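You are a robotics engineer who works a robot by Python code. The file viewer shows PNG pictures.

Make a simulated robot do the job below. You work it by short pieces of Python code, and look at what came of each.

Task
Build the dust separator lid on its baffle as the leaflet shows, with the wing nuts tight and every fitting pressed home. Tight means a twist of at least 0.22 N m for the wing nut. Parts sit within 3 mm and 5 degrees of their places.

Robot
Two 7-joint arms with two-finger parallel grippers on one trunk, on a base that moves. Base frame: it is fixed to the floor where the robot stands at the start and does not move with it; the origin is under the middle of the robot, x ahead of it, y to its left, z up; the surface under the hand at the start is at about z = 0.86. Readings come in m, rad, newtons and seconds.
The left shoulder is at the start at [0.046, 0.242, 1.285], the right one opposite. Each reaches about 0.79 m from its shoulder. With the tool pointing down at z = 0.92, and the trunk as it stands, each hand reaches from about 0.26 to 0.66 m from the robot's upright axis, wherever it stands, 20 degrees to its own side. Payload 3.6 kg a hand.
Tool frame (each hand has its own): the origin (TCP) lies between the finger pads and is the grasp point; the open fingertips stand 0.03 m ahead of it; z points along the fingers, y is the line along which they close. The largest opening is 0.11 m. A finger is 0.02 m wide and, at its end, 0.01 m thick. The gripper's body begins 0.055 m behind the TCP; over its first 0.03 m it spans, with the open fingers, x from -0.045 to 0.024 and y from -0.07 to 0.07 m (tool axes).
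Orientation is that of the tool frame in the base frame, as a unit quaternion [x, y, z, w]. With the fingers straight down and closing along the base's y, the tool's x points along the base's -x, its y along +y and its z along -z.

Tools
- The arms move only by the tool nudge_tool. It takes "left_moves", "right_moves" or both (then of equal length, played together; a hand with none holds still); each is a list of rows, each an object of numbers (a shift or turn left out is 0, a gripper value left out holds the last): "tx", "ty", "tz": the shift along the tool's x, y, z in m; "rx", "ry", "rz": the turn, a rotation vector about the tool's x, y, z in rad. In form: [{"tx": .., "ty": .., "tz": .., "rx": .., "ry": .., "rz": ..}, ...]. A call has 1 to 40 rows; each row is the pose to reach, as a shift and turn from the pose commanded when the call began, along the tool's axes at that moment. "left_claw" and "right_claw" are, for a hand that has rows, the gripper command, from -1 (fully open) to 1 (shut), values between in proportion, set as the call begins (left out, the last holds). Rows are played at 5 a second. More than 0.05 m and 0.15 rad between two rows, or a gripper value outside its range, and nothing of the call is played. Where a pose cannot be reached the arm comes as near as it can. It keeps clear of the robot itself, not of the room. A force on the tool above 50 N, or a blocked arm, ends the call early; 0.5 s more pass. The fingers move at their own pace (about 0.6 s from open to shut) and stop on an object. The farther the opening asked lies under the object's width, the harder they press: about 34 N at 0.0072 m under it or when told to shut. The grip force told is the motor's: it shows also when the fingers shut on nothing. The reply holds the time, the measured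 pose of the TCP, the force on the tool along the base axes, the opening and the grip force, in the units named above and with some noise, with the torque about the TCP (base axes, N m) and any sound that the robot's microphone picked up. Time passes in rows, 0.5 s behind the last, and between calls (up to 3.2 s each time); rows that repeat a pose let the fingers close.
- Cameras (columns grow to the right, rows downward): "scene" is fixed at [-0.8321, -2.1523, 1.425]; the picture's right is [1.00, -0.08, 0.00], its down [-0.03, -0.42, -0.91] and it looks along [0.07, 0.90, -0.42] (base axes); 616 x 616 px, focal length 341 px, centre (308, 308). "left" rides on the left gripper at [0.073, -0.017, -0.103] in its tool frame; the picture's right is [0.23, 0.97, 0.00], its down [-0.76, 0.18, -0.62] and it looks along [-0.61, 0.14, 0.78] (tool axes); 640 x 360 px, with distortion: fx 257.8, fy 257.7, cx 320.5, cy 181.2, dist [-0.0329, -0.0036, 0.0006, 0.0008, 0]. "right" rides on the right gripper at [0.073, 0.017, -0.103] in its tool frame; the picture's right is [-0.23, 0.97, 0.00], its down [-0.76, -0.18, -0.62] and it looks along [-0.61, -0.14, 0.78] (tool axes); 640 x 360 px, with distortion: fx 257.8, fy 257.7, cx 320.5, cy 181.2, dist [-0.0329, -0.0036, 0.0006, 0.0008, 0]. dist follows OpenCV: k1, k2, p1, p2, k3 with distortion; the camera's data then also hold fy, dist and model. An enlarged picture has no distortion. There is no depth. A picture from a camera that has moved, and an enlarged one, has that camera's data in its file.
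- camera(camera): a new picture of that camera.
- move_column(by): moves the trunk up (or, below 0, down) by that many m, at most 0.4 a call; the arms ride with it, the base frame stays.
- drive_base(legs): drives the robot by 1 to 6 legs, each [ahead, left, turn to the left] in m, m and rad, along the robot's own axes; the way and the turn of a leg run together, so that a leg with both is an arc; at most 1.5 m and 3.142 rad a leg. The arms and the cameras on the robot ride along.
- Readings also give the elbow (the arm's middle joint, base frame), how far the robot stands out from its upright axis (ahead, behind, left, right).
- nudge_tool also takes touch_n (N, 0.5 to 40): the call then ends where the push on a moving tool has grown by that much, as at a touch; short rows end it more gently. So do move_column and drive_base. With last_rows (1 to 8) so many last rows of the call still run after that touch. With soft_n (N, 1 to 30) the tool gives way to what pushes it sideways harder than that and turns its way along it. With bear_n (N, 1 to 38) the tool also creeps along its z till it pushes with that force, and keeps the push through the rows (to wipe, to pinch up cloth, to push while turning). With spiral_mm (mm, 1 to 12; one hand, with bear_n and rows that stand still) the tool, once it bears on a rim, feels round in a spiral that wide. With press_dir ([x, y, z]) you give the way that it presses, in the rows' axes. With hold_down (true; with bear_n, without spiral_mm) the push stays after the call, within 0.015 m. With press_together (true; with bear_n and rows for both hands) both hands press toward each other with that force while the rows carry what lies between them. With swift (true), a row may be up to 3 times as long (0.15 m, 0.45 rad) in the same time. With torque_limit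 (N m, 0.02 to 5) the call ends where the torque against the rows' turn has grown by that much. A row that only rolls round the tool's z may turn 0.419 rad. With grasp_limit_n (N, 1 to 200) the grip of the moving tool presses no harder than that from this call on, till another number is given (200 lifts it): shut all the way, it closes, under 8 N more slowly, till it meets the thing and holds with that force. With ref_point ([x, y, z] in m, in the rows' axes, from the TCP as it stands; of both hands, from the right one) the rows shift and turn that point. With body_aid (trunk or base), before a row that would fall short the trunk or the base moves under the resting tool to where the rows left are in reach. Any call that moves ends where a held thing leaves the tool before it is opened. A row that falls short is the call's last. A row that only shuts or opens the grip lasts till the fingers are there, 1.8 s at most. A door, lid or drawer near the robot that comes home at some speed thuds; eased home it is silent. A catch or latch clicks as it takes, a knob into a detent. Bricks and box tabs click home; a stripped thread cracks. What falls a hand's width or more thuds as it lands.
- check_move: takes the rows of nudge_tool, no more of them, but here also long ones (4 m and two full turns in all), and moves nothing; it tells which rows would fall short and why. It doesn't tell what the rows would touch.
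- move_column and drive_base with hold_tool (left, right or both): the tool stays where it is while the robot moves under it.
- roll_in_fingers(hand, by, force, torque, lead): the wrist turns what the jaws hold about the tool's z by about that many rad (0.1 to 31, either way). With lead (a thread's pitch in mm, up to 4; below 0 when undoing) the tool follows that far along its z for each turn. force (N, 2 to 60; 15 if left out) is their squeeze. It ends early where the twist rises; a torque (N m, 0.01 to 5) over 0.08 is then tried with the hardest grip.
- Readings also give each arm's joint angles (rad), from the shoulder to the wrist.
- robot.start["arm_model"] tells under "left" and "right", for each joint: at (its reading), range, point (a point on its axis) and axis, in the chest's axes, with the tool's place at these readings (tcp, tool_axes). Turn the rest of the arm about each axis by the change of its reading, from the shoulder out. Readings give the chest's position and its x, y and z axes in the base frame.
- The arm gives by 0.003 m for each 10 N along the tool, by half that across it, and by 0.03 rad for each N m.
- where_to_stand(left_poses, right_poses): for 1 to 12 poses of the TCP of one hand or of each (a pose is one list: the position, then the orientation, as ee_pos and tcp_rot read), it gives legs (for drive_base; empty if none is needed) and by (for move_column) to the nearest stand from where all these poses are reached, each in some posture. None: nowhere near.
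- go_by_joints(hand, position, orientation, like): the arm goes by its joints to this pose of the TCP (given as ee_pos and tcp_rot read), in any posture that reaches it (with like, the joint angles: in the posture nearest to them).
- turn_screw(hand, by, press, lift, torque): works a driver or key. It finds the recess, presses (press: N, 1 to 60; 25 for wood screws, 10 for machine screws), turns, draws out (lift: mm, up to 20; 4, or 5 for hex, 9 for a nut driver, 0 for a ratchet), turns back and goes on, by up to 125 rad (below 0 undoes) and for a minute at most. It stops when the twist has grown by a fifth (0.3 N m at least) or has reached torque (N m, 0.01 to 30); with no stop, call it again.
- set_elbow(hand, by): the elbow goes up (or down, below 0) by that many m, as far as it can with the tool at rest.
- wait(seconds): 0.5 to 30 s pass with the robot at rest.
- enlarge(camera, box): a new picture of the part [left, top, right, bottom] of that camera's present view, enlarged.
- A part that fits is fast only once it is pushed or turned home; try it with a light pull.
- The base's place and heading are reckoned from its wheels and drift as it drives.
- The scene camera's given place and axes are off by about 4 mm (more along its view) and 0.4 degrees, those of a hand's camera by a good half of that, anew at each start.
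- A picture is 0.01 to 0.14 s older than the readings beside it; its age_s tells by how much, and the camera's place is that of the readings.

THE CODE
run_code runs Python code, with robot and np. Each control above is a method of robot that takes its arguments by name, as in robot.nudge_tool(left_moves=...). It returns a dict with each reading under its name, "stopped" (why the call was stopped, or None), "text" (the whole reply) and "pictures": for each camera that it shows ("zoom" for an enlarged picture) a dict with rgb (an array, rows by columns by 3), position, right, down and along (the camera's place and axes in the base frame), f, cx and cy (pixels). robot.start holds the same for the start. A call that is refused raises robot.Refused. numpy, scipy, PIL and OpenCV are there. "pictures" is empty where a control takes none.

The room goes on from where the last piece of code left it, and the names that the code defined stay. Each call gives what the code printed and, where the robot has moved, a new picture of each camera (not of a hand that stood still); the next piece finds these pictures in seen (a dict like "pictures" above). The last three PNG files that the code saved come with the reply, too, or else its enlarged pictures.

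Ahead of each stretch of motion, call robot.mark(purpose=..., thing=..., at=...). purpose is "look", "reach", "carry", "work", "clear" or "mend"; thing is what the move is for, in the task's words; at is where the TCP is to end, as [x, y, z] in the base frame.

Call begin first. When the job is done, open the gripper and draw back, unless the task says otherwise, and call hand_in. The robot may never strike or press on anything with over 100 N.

Request:
begin()

```text
The code runs in /workdir/runs/start0.
time_s: 0.0
left_ee_pos: [0.3914, 0.1299, 1.2223]
left_tcp_rot: [0.0, 1.0, 0.0, -0.001]
left_wrist_force: [-0.1, -0.6, -0.4]
left_moment: [-0.01, 0.0, 0.03]
left_width: 0.11
left_finger_force: 0.0
left_joint angles: [1.96, 0.627, -1.524, 1.953, -1.951, 2.082, -2.494]
left_elbow: [0.3026, 0.4008, 1.3707]
right_ee_pos: [0.3534, -0.2119, 1.2397]
right_tcp_rot: [0.001, 1.0, 0.0, -0.001]
right_wrist_force: [0.4, 0.2, 0.6]
right_moment: [0.0, -0.01, -0.02]
right_width: 0.1099
right_finger_force: 0.2
right_joint angles: [1.998, 0.915, -1.468, 2.138, -1.96, 2.213, -2.651]
right_elbow: [0.2432, -0.4711, 1.3604]
trunk travel left (down, up): [-0.4, 0.363]
robot x, y, heading: [-0.001, 0.0036, 0.001]
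stands out: [0.449, 0.281, 0.462, 0.536]
chest position: [0.0261, -0.0005, 1.2868]
chest axes: [[0.9973, 0.0, -0.0733], [0.0, 1.0, 0.0], [0.0733, 0.0, 0.9973]]
at 0 s; pictures: scene, right, left
```

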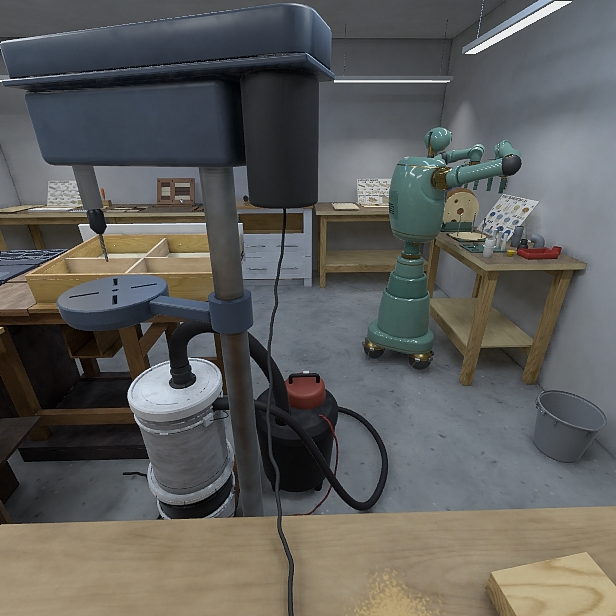

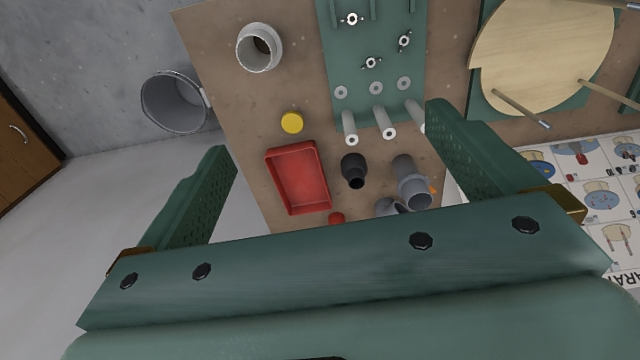

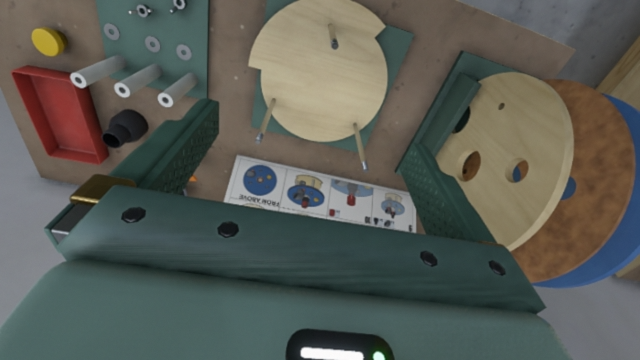

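```python
from PIL import Image
import json
print(robot.start.keys())
for k,v in robot.start['pictures'].items():
    print(k,{a:b for a,b in v.items() if a!='rgb'})
print(robot.start['arm_model'])
r=robot.enlarge(camera='scene',box=[420,160,600,300])
Image.fromarray(r['pictures']['zoom']['rgb']).save('a.png')
print(r['text'])
r=robot.enlarge(camera='scene',box=[470,180,550,260])
Image.fromarray(r['pictures']['zoom']['rgb']).save('b.png')
r=robot.enlarge(camera='left',box=[215,140,425,240])
Image.fromarray(r['pictures']['zoom']['rgb']).rotate(180).save('c.png')
```

```text
dict_keys(['stopped', 'text', 'time_s', 'left_ee_pos', 'left_tcp_rot', 'left_wrist_force', 'left_moment', 'left_width', 'left_finger_force', 'left_joint angles', 'left_elbow', 'right_ee_pos', 'right_tcp_rot', 'right_wrist_force', 'right_moment', 'right_width', 'right_finger_force', 'right_joint angles', 'right_elbow', 'trunk travel left (down, up)', 'robot x, y, heading', 'stands out', 'chest position', 'chest axes', 'pictures', 'arm_model'])
scene {'position': array([-0.8321, -2.1523,  1.425 ]), 'right': array([ 0.9971, -0.0766,  0.    ]), 'down': array([-0.0325, -0.4233, -0.9054]), 'along': array([ 0.0693,  0.9028, -0.4245]), 'f': 340.7, 'cx': 308.0, 'cy': 308.0, 'age_s': 0.047}
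right {'position': array([ 0.2819, -0.1946,  1.3428]), 'right': array([ 2.271e-01,  9.738e-01, -1.000e-04]), 'down': array([ 0.7614, -0.1775,  0.6236]), 'along': array([ 0.6073, -0.1417, -0.7818]), 'f': 257.8, 'cx': 320.5, 'cy': 181.2, 'fy': 257.7, 'dist': array([-0.0329, -0.0036,  0.0006,  0.0008,  0.    ]), 'model': 'radial', 'age_s': 0.028}
left {'position': array([0.3185, 0.1124, 1.3266]), 'right': array([-2.270e-01,  9.739e-01,  1.000e-04]), 'down': array([0.7617, 0.1775, 0.6231]), 'along': array([ 0.6068,  0.1416, -0.7822]), 'f': 257.8, 'cx': 320.5, 'cy': 181.2, 'fy': 257.7, 'dist': array([-0.0329, -0.0036,  0.0006,  0.0008,  0.    ]), 'model': 'radial', 'age_s': 0.041}
{'left': {'at': [1.96035, 0.62588, -1.5235, 1.95372, -1.95041, 2.08131, -2.4946], 'range': [[-1.15192, 2.96706], [-0.40143, 2.56563], [-2.56563, 2.56563], [0.03491, 2.51327], [-2.86234, 2.86234], [-2.86234, 2.86234], [-3.00197, 3.00197]], 'point': [[0.0194, 0.1737, 0.0002], [0.0194, 0.2418, 0.0002], [0.0896, 0.2966, 0.0291], [0.2685, 0.4009, 0.1041], [0.3134, 0.3186, 0.1275], [0.3536, 0.1287, 0.1533], [0.3577, 0.1287, 0.0984]], 'axis': [[0.0, -1.0, 0.0], [-0.3802, 0.0, 0.9249], [-0.7496, -0.5858, -0.3081], [0.4053, -0.0383, -0.9134], [-0.2052, 0.9698, -0.1317], [0.4837, 0.6911, 0.537], [-0.0734, 0.0001, 0.9973]], 'slides': [False, False, False, False, False, False, False], 'tcp': [0.3676, 0.1286, -0.0362], 'tool_axes': [[-0.9973, -0.0001, -0.0734], [-0.0001, 1.0, -0.0001], [0.0734, -0.0001, -0.9973]]}, 'right': {'at': [1.9977, 0.91473, -1.4673, 2.13785, -1.95948, 2.21238, -2.65168], 'range': [[-1.15192, 2.96706], [-0.40143, 2.56563], [-2.56563, 2.56563], [0.03491, 2.51327], [-2.86234, 2.86234], [-2.86234, 2.86234], [-3.00197, 3.00197]], 'point': [[0.0194, -0.1736, 0.0002], [0.0194, -0.2417, 0.0002],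 [0.0714, -0.3158, 0.0239], [0.2123, -0.4712, 0.0914], [0.2614, -0.3948, 0.1244], [0.3145, -0.2112, 0.1673], [0.3185, -0.2112, 0.1124]], 'axis': [[0.0, -1.0, 0.0], [0.4144, 0.0, -0.9101], [0.5551, -0.7924, 0.2528], [-0.4867, -0.063, 0.8713], [0.2707, 0.9374, 0.219], [-0.3704, 0.764, -0.5283], [0.0726, 0.0002, -0.9974]], 'slides': [False, False, False, False, False, False, False], 'tcp': [0.3283, -0.2112, -0.0222], 'tool_axes': [[-0.9974, -0.0004, -0.0726], [-0.0004, 1.0, 0.0002], [0.0726, 0.0002, -0.9974]]}}
3.42 times; it has an f, cx and cy of its own
at 0 s; pictures: a.png, b.png, c.png
```

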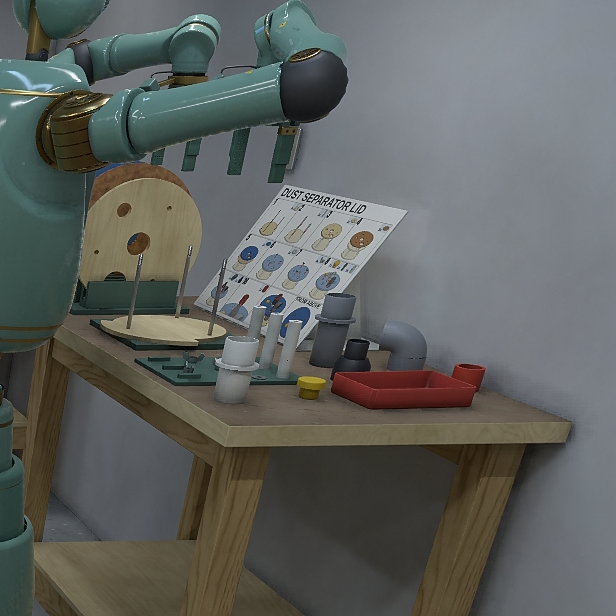

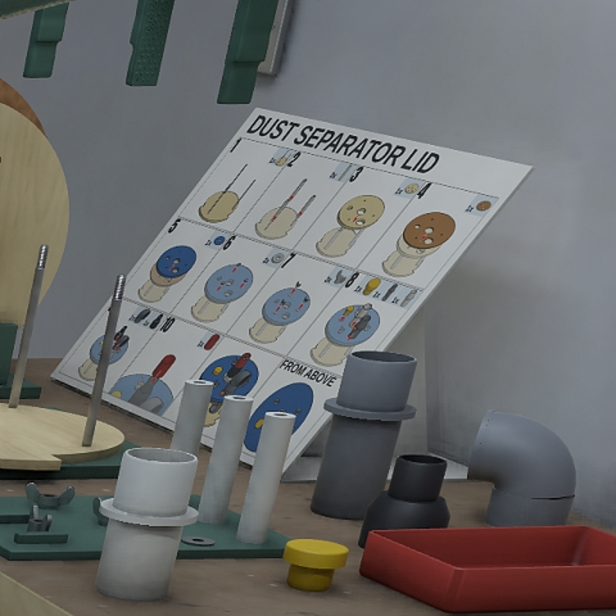

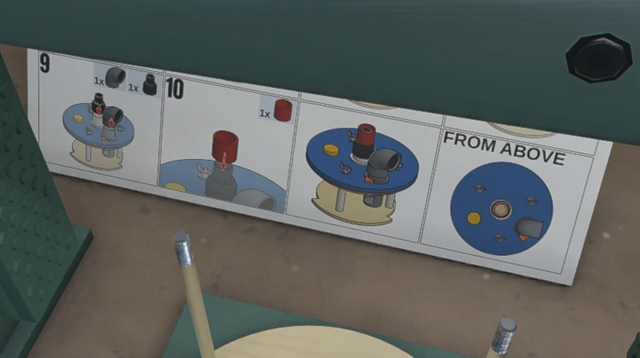

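```python
def zoom(cam,box,name,rot=0):
    r=robot.enlarge(camera=cam,box=box)
    p=r['pictures']['zoom']
    im=Image.fromarray(p['rgb'])
    if rot: im=im.rotate(rot,expand=True)
    im.save(name)
    return p
z1=zoom('scene',[488,200,528,240],'a.png')
z2=zoom('left',[230,-0,430,180],'b.png',180)
z3=zoom('left',[390,30,640,300],'c.png',180)
print({a:b for a,b in z2.items() if a!='rgb'},z2['rgb'].shape)
```

```text
{'position': array([0.3185, 0.1124, 1.3266]), 'right': array([-2.270e-01,  9.739e-01,  1.000e-04]), 'down': array([0.7617, 0.1775, 0.6231]), 'along': array([ 0.6068,  0.1416, -0.7822]), 'f': 499.6, 'cx': 301.3, 'cy': 360.6, 'age_s': 0.041} (358, 640, 3)
at 0 s; pictures: a.png, b.png, c.png
```

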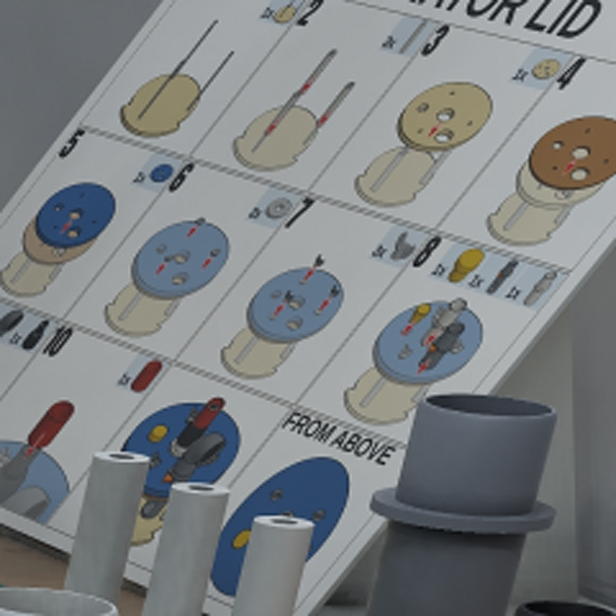

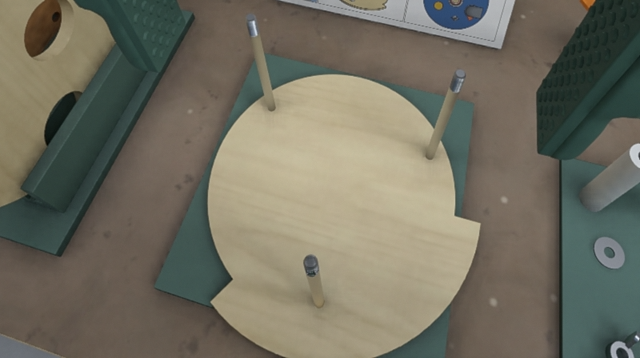

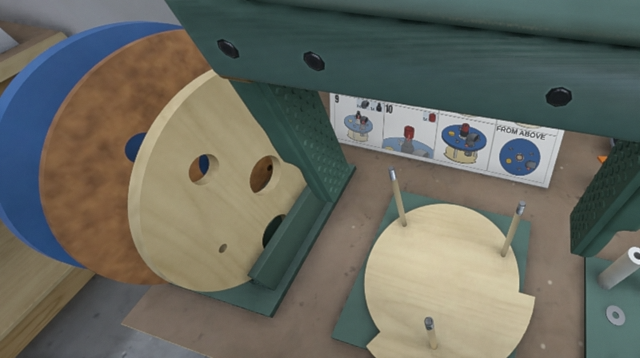

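```python
z4=zoom('right',[490,120,640,290],'a.png',180)
z5=zoom('right',[300,0,460,150],'b.png',180)
z6=zoom('right',[300,120,480,240],'c.png',180)
```

```text
at 0 s; pictures: a.png, b.png, c.png
```

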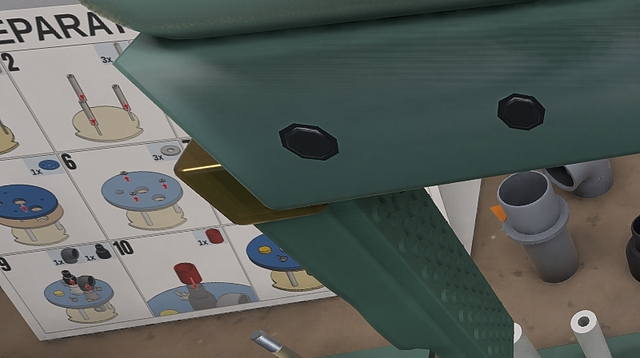

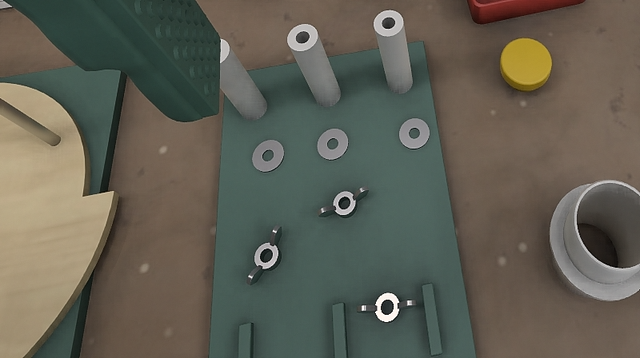

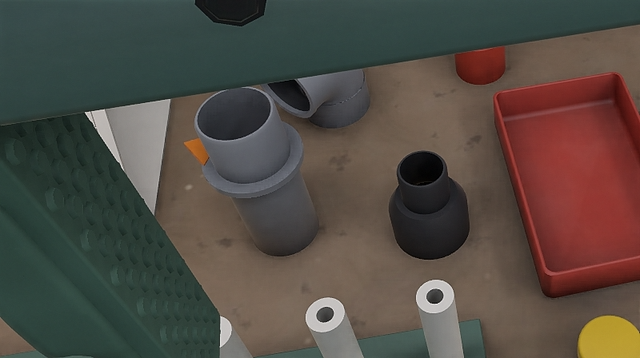

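```python
z=zoom('left',[225,150,330,215],'a.png',180)
z=zoom('left',[320,165,420,230],'b.png',180)
z=zoom('right',[540,125,640,280],'c.png',180)
```

```text
at 0 s; pictures: a.png, b.png, c.png
```

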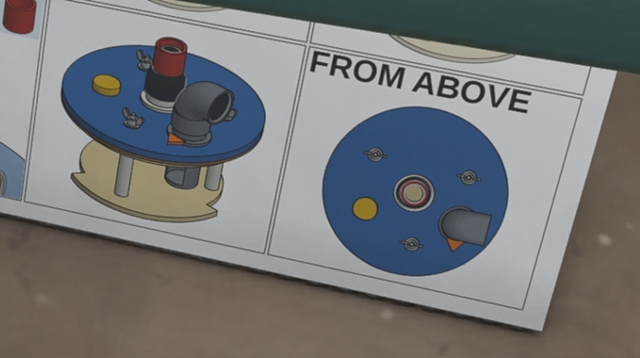

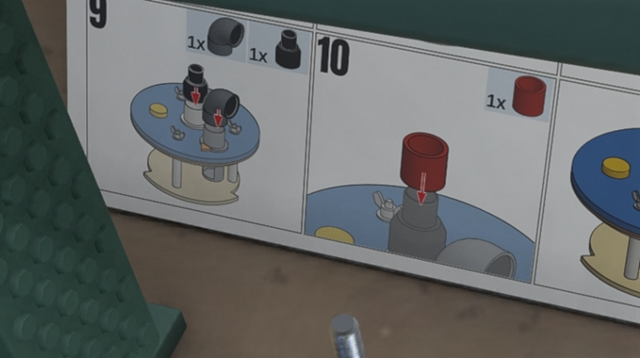

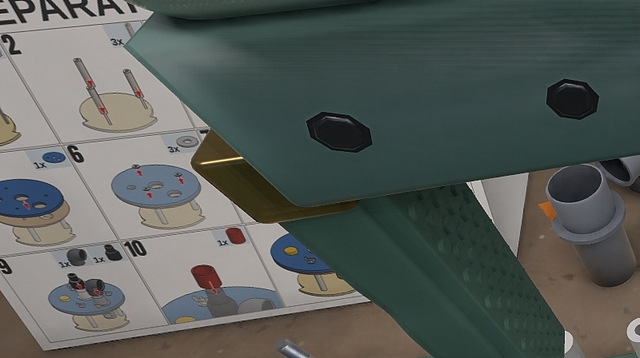

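```python
import cv2
from scipy.spatial.transform import Rotation as Rot
from scipy.optimize import least_squares
np.set_printoptions(precision=4,suppress=True,linewidth=160)
def camR(p): return np.array([p['right'],p['down'],p['along']],float)
def proj(p,X):
    X=np.atleast_2d(np.array(X,float)); c=(X-p['position'])@camR(p).T
    x=c[:,0]/c[:,2]; y=c[:,1]/c[:,2]
    if 'dist' in p and p['dist'] is not None:
        k1,k2,p1,p2,k3=p['dist']; r2=x*x+y*y; k=1+k1*r2+k2*r2*r2+k3*r2**3
        x,y=x*k+2*p1*x*y+p2*(r2+2*x*x), y*k+p1*(r2+2*y*y)+2*p2*x*y
    return np.stack([p['f']*x+p['cx'],p.get('fy',p['f'])*y+p['cy']],1)
def ray(p,uv):
    x=(uv[0]-p['cx'])/p['f']; y=(uv[1]-p['cy'])/p.get('fy',p['f'])
    if 'dist' in p and p['dist'] is not None:
        k1,k2,p1,p2,k3=p['dist']; x0,y0=x,y
        for i in range(20):
            r2=x*x+y*y; k=1+k1*r2+k2*r2*r2+k3*r2**3
            x,y=(x0-(2*p1*x*y+p2*(r2+2*x*x)))/k,(y0-(p1*(r2+2*y*y)+2*p2*x*y))/k
    d=np.linalg.solve(camR(p),np.array([x,y,1.])); return d/np.linalg.norm(d)
def onz(p,uv,z):
    d=ray(p,uv); t=(z-p['position'][2])/d[2]; return p['position']+t*d
def onplane(p,uv,P,n):
    d=ray(p,uv); t=np.dot(np.array(P)-p['position'],n)/np.dot(d,n); return p['position']+t*d
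def tri(obs):
    A=np.zeros((3,3));b=np.zeros(3)
    for p,uv in obs:
        d=ray(p,uv); M=np.eye(3)-np.outer(d,d); A+=M; b+=M@p['position']
    X=np.linalg.solve(A,b)
    res=[np.linalg.norm(np.cross(X-p['position'],ray(p,uv))) for p,uv in obs]
    return X,np.array(res)
def Z(cam,cx,cy,w):
    W,H=(616,616) if cam=='scene' else (640,360)
    h=w*H/W
    l=min(max(cx-w/2,0),W-w); t=min(max(cy-h/2,0),H-h)
    r=robot.enlarge(camera=cam,box=[int(round(l)),int(round(t)),int(round(l+w)),int(round(t+h))])
    return r['pictures']['zoom']
def save(p,name,s=1,pts=None):
    im=p['rgb'] if isinstance(p,dict) else p
    im=np.ascontiguousarray(im).copy()
    if s!=1: im=cv2.resize(im,None,fx=s,fy=s,interpolation=cv2.INTER_CUBIC)
    if pts is not None:
        for u,v in pts:
            if np.isfinite(u) and abs(u)<5000 and abs(v)<5000: cv2.circle(im,(int(round((u+.5)*s-.5)),int(round((v+.5)*s-.5))),1,(255,0,255),-1)
    Image.fromarray(im).save(name)
S0=robot.start['pictures']
za=Z('scene',462,222,102); save(za,'a.png',1.5)
zb=Z('scene',510,235,102); save(zb,'b.png',1.5)
print({a:b for a,b in za.items() if a!='rgb'})
zc=Z('right',590,200,106); save(zc['rgb'][::-1,::-1],'c.png',1.5)
print({a:b for a,b in zc.items() if a!='rgb'})
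```

```text
{'position': array([-0.8321, -2.1523,  1.425 ]), 'right': array([ 0.9971, -0.0766,  0.    ]), 'down': array([-0.0325, -0.4233, -0.9054]), 'along': array([ 0.0693,  0.9028, -0.4245]), 'f': 2057.8, 'cx': -622.0, 'cy': 827.4, 'age_s': 0.047}
{'position': array([ 0.2819, -0.1946,  1.3428]), 'right': array([ 0.2271,  0.9738, -0.0001]), 'down': array([ 0.7614, -0.1775,  0.6236]), 'along': array([ 0.6073, -0.1417, -0.7818]), 'f': 1330.0, 'cx': -1128.0, 'cy': 76.5, 'age_s': 0.028}
at 0 s; pictures: a.png, b.png, c.png
```

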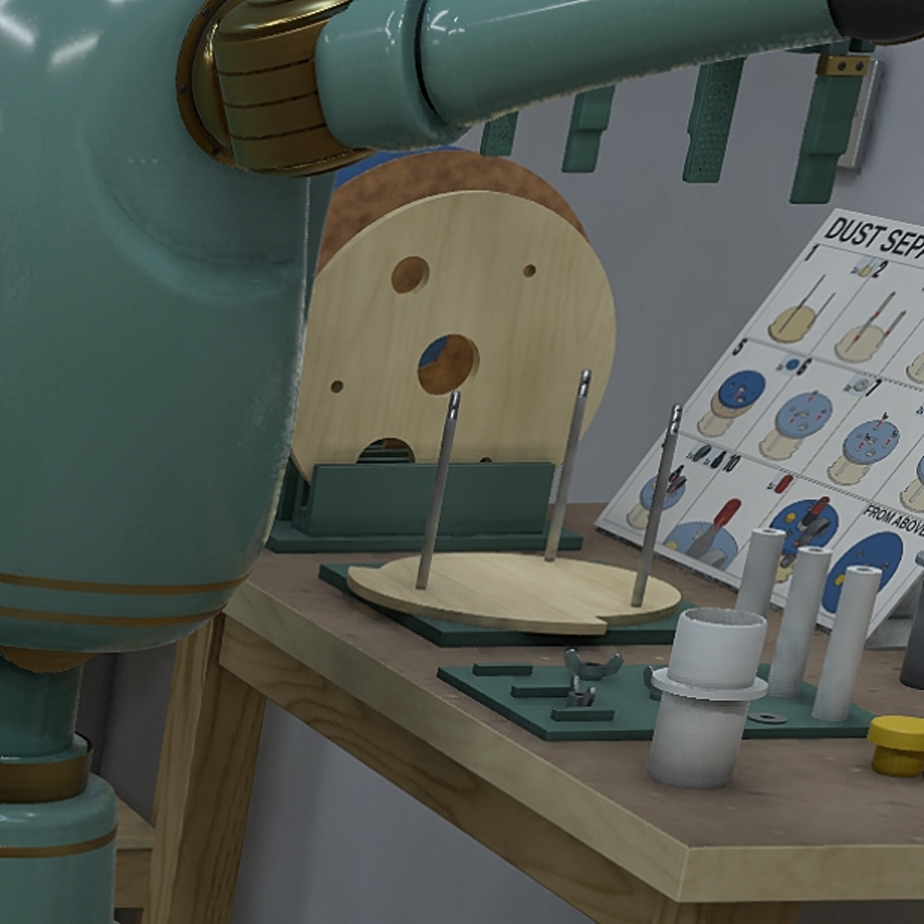

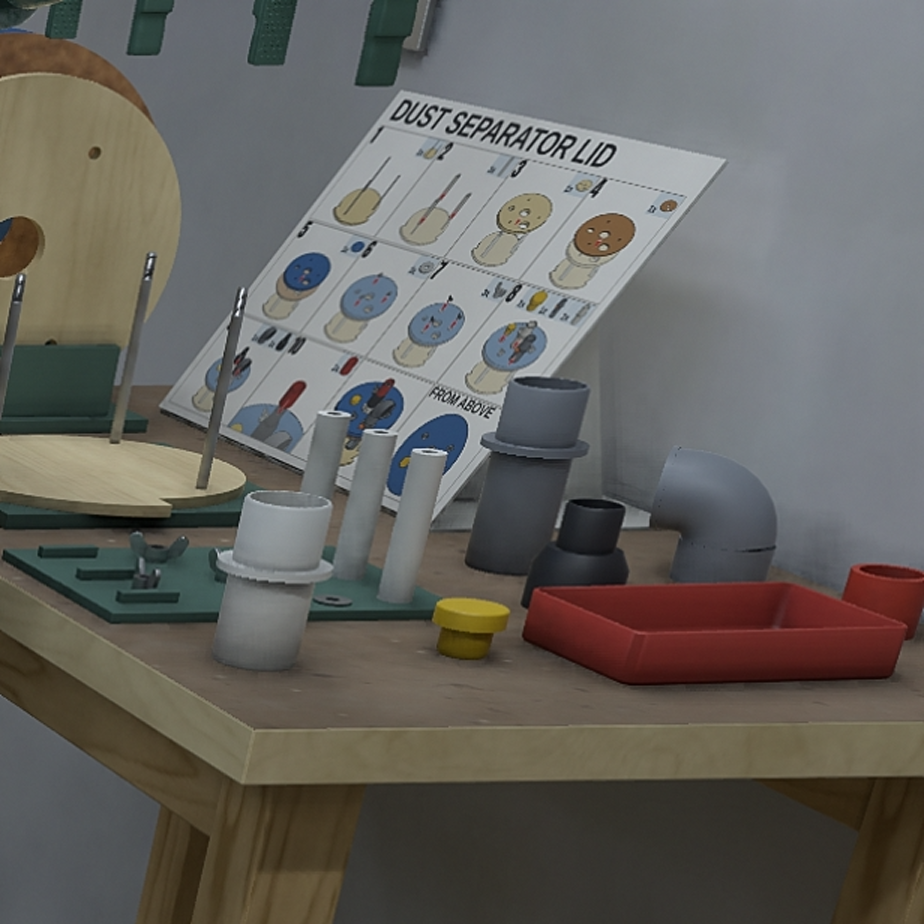

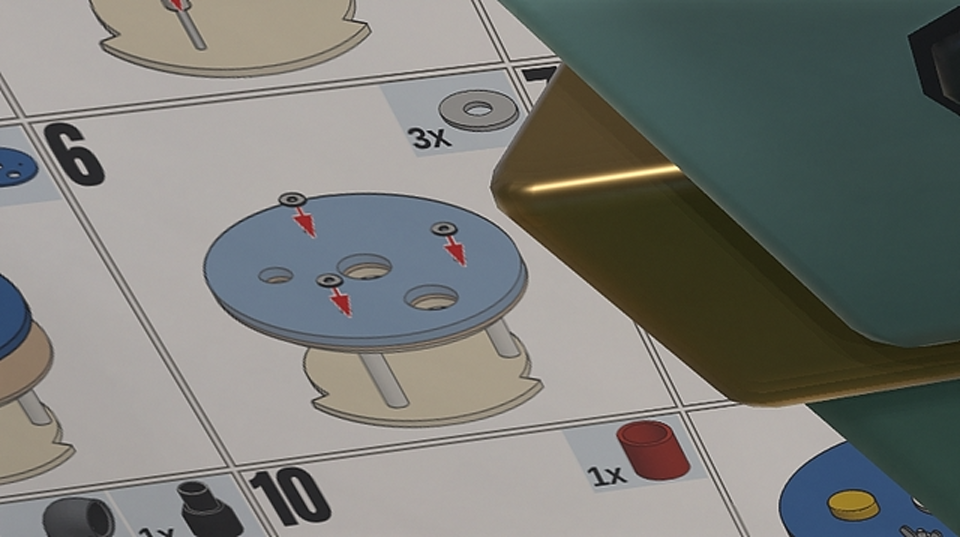

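```python
L1=Z('left',318,90,300); save(L1,'a.png',2)
R1=Z('right',550,65,220); save(R1,'b.png',2)
R2=Z('right',380,75,260); save(R2,'c.png',2)
for p in (L1,R1,R2): print(p['f'],p['cx'],p['cy'],p['rgb'].shape)
```

```text
530.2 326.1 373.1 (358, 640, 3)
638.6 -244.8 493.6 (358, 640, 3)
600.8 174.1 435.7 (358, 640, 3)
at 0 s; pictures: a.png, b.png, c.png
```

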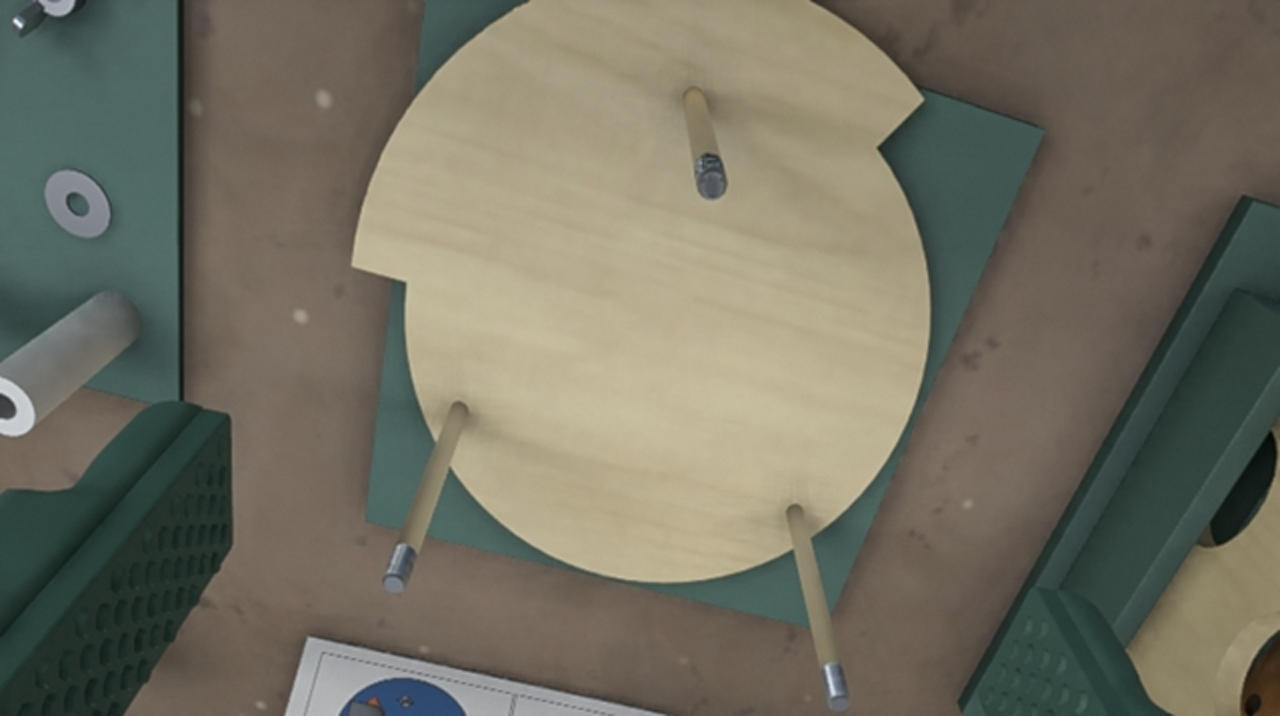

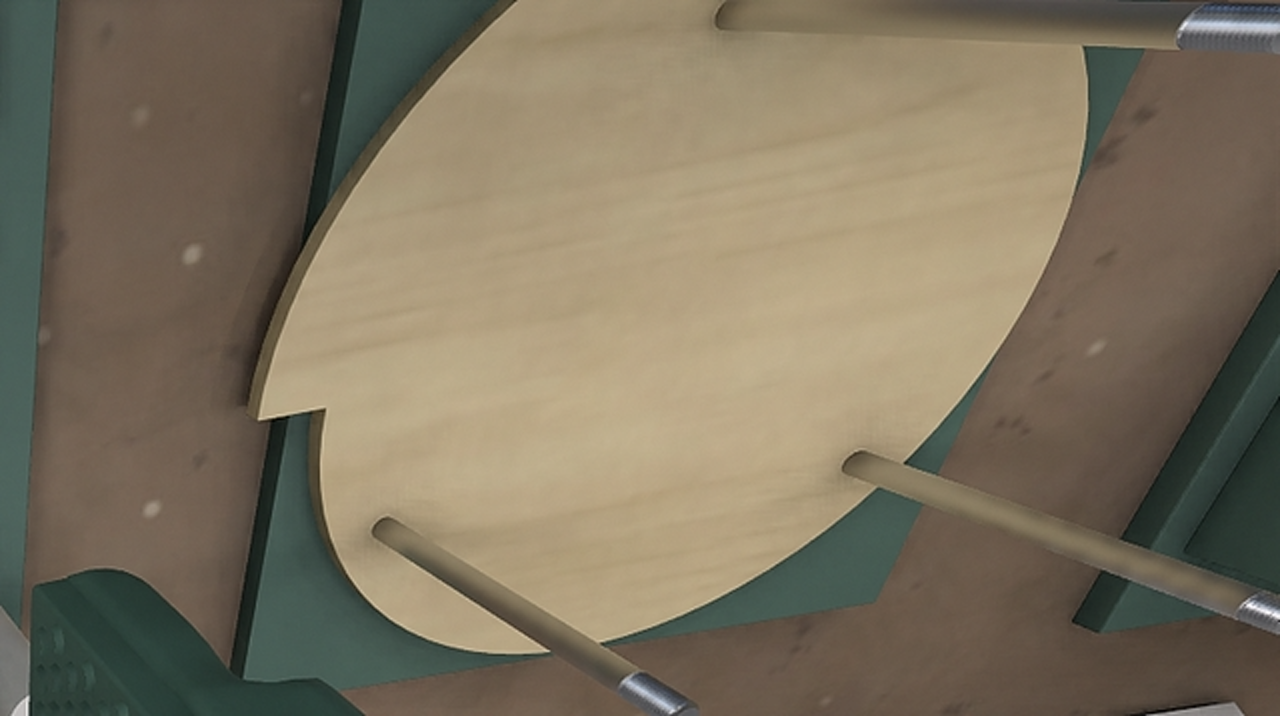

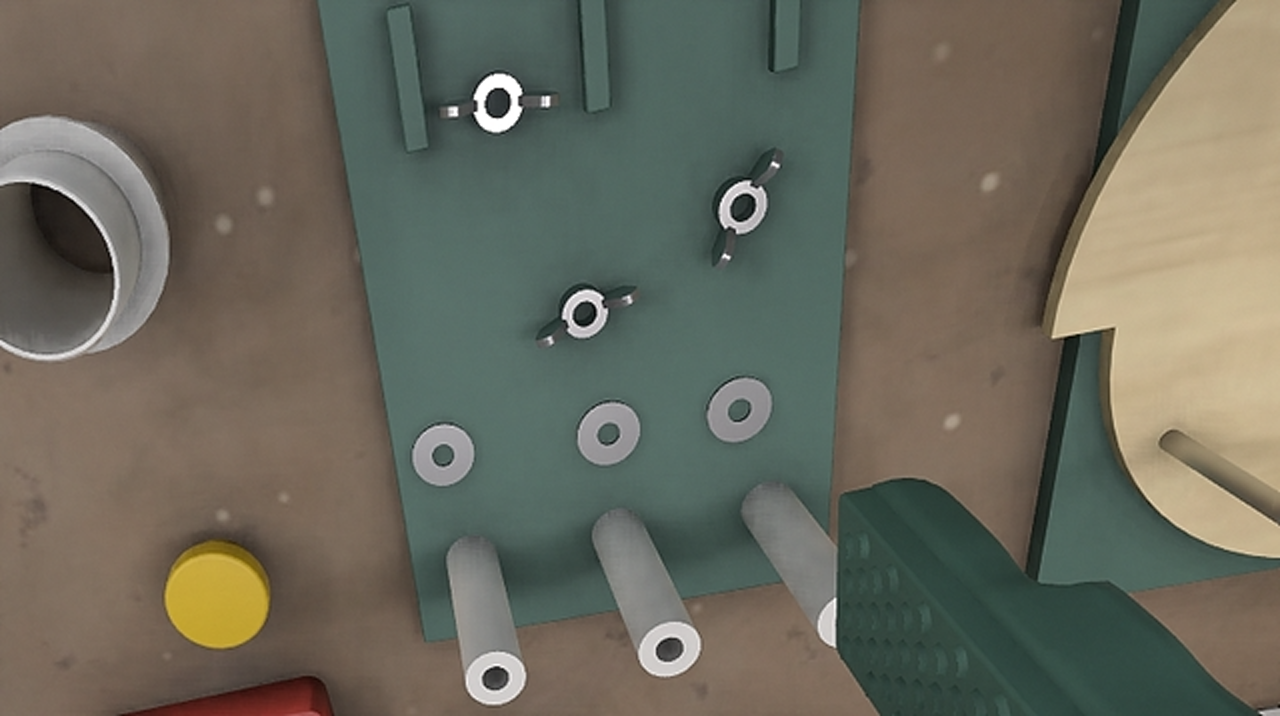

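```python
h=lambda u,v,s=2:(u/s,v/s)
def T(name,obs):
    X,res=tri(obs); print(name,X,res*1000); return X
T('spot1',[(L1,h(323,99)),(R1,h(192,254))])
T('spot2',[(L1,h(300,316)),(R1,h(152,508))])
T('spot3',[(L1,h(967,504)),(R1,h(1096,347))])
T('corner',[(L1,h(352,266)),(R1,h(258,420))])
T('inner',[(L1,h(406,282)),(R1,h(325,409))])
T('Abase',[(L1,h(694,96)),(R1,h(730,14))])
T('Bbase',[(L1,h(459,409)),(R1,h(385,529))])
T('Cbase',[(L1,h(794,511)),(R1,h(857,463))])
T('Abase s',[(L1,h(694,96)),(za,h(422,587,1.5))])
T('Bbase s',[(L1,h(459,409)),(za,h(637,605,1.5))])
T('Cbase s',[(L1,h(794,511)),(za,h(550,559,1.5))])
T('Atop s',[(L1,h(710,183)),(za,h(456,392,1.5))])
T('Btop s',[(L1,h(394,582)),(za,h(677,406,1.5))])
T('Ctop s',[(L1,h(837,700)),(za,h(586,371,1.5))])
T('washer1',[(L1,h(78,203)),(R2,h(739,410))])
T('spacer2 top',[(zb,h(379,432,1.5)),(R2,h(669,649))])
T('spacer3 top',[(zb,h(429,452,1.5)),(R2,h(495,678))])
T('plug top',[(zb,h(471,604,1.5)),(R2,h(217,598))])
L2=Z('left',120,70,240); save(L2,'a.png',2)
L3=Z('left',530,170,220); save(L3,'b.png',2)
R3=Z('right',330,170,240); save(R3,'c.png',2)
```

```text
spot1 [0.403  0.0059 0.8668] [0.5397 0.5397]
spot2 [ 0.4852 -0.0006  0.8668] [0.8299 0.8299]
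spot3 [0.5004 0.3054 0.8694] [1.0342 1.0342]
corner [0.454  0.0237 0.8871] [0.8533 0.8533]
inner [0.4551 0.0447 0.8878] [0.9482 0.9482]
Abase [0.3688 0.139  0.8889] [1.1735 1.1735]
Bbase [0.5013 0.071  0.889 ] [1.4494 1.4494]
Cbase [0.5131 0.2225 0.8906] [1.4245 1.4245]
Abase s [0.3804 0.1349 0.8705] [11.879 11.879]
Bbase s [0.5176 0.065  0.8676] [9.2143 9.2143]
Cbase s [0.5323 0.2245 0.8672] [10.6245 10.6245]
Atop s [0.3806 0.1357 1.017 ] [10.3402 10.3402]
Btop s [0.519  0.0657 1.0144] [6.5698 6.5698]
Ctop s [0.5349 0.2278 1.0129] [8.6442 8.6442]
washer1 [ 0.4587 -0.0832  0.8753] [1.067 1.067]
spacer2 top [ 0.5176 -0.1316  0.9534] [6.7844 6.7844]
spacer3 top [ 0.5143 -0.1947  0.9539] [6.2367 6.2367]
plug top [ 0.4934 -0.3022  0.8804] [6.7327 6.7327]
at 0 s; pictures: a.png, b.png, c.png
```

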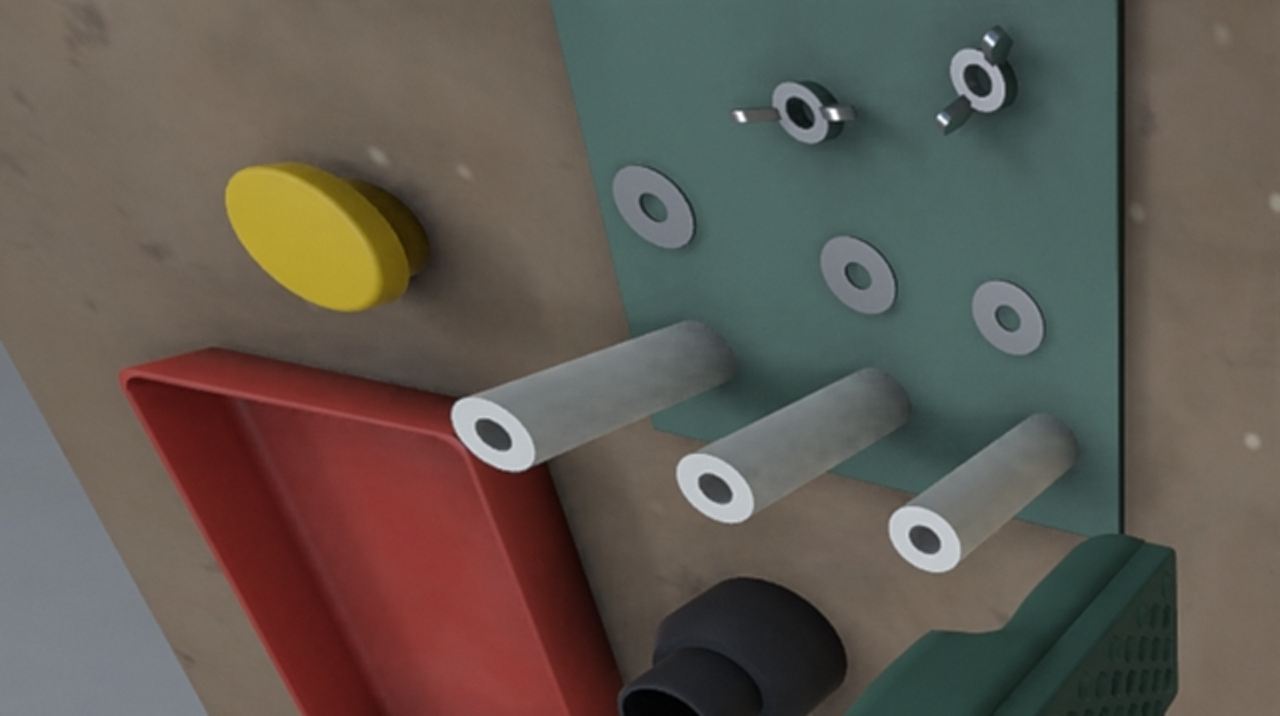

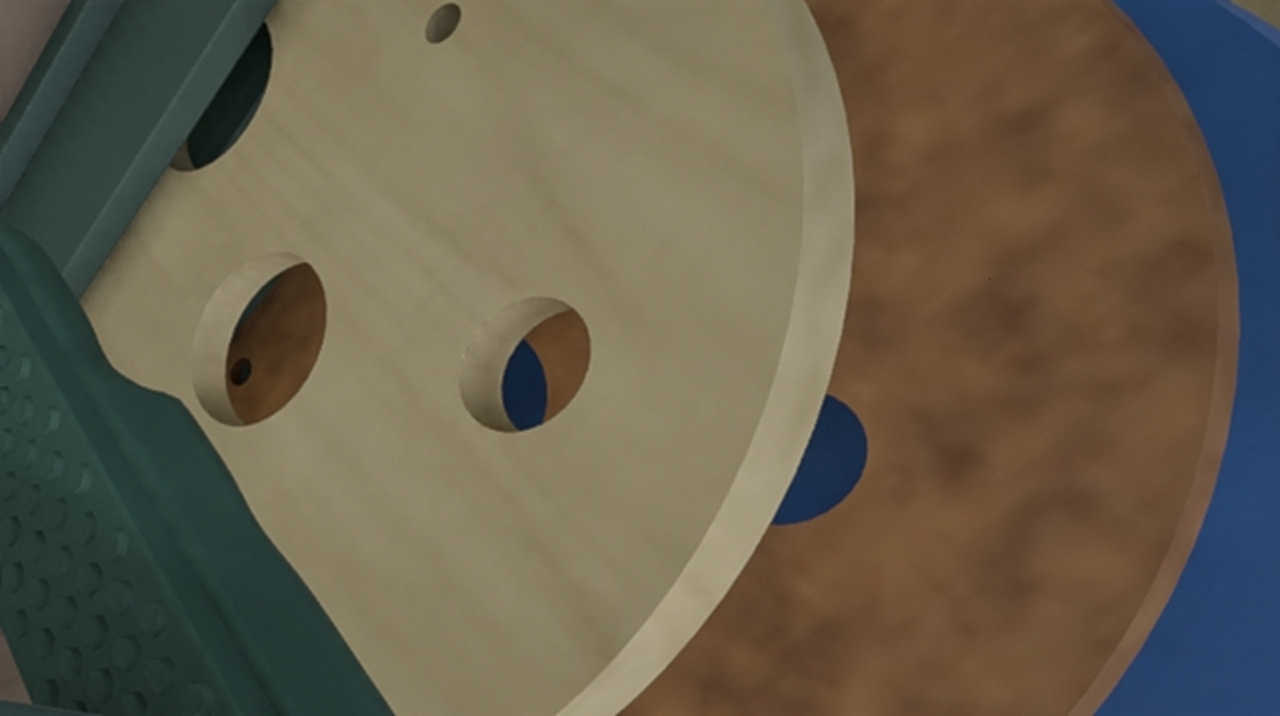

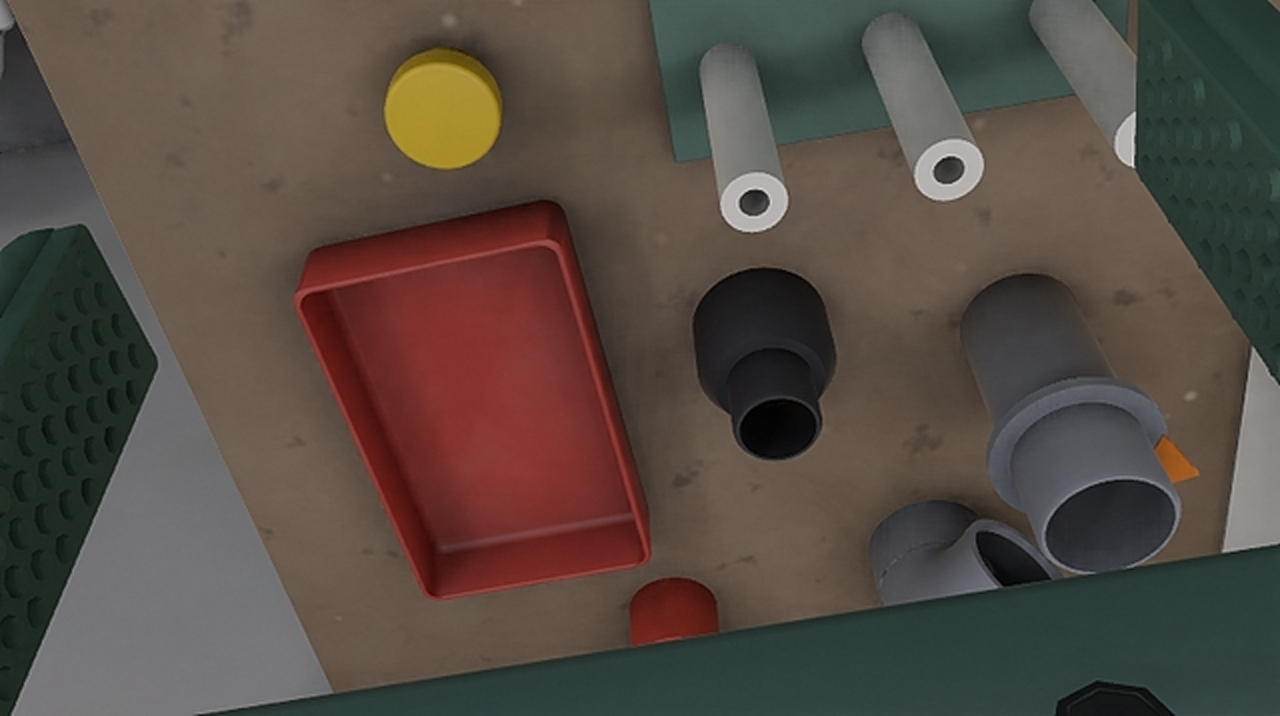

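```python
p=Z('right',540,122,64); save(p,'a.png',2); Rb=p
p=Z('right',388,52,96); save(p,'b.png',2); Rn=p
p=Z('scene',476,238,40); save(p,'c.png',1.5); Sn=p
```

```text
at 0 s; pictures: a.png, b.png, c.png
```

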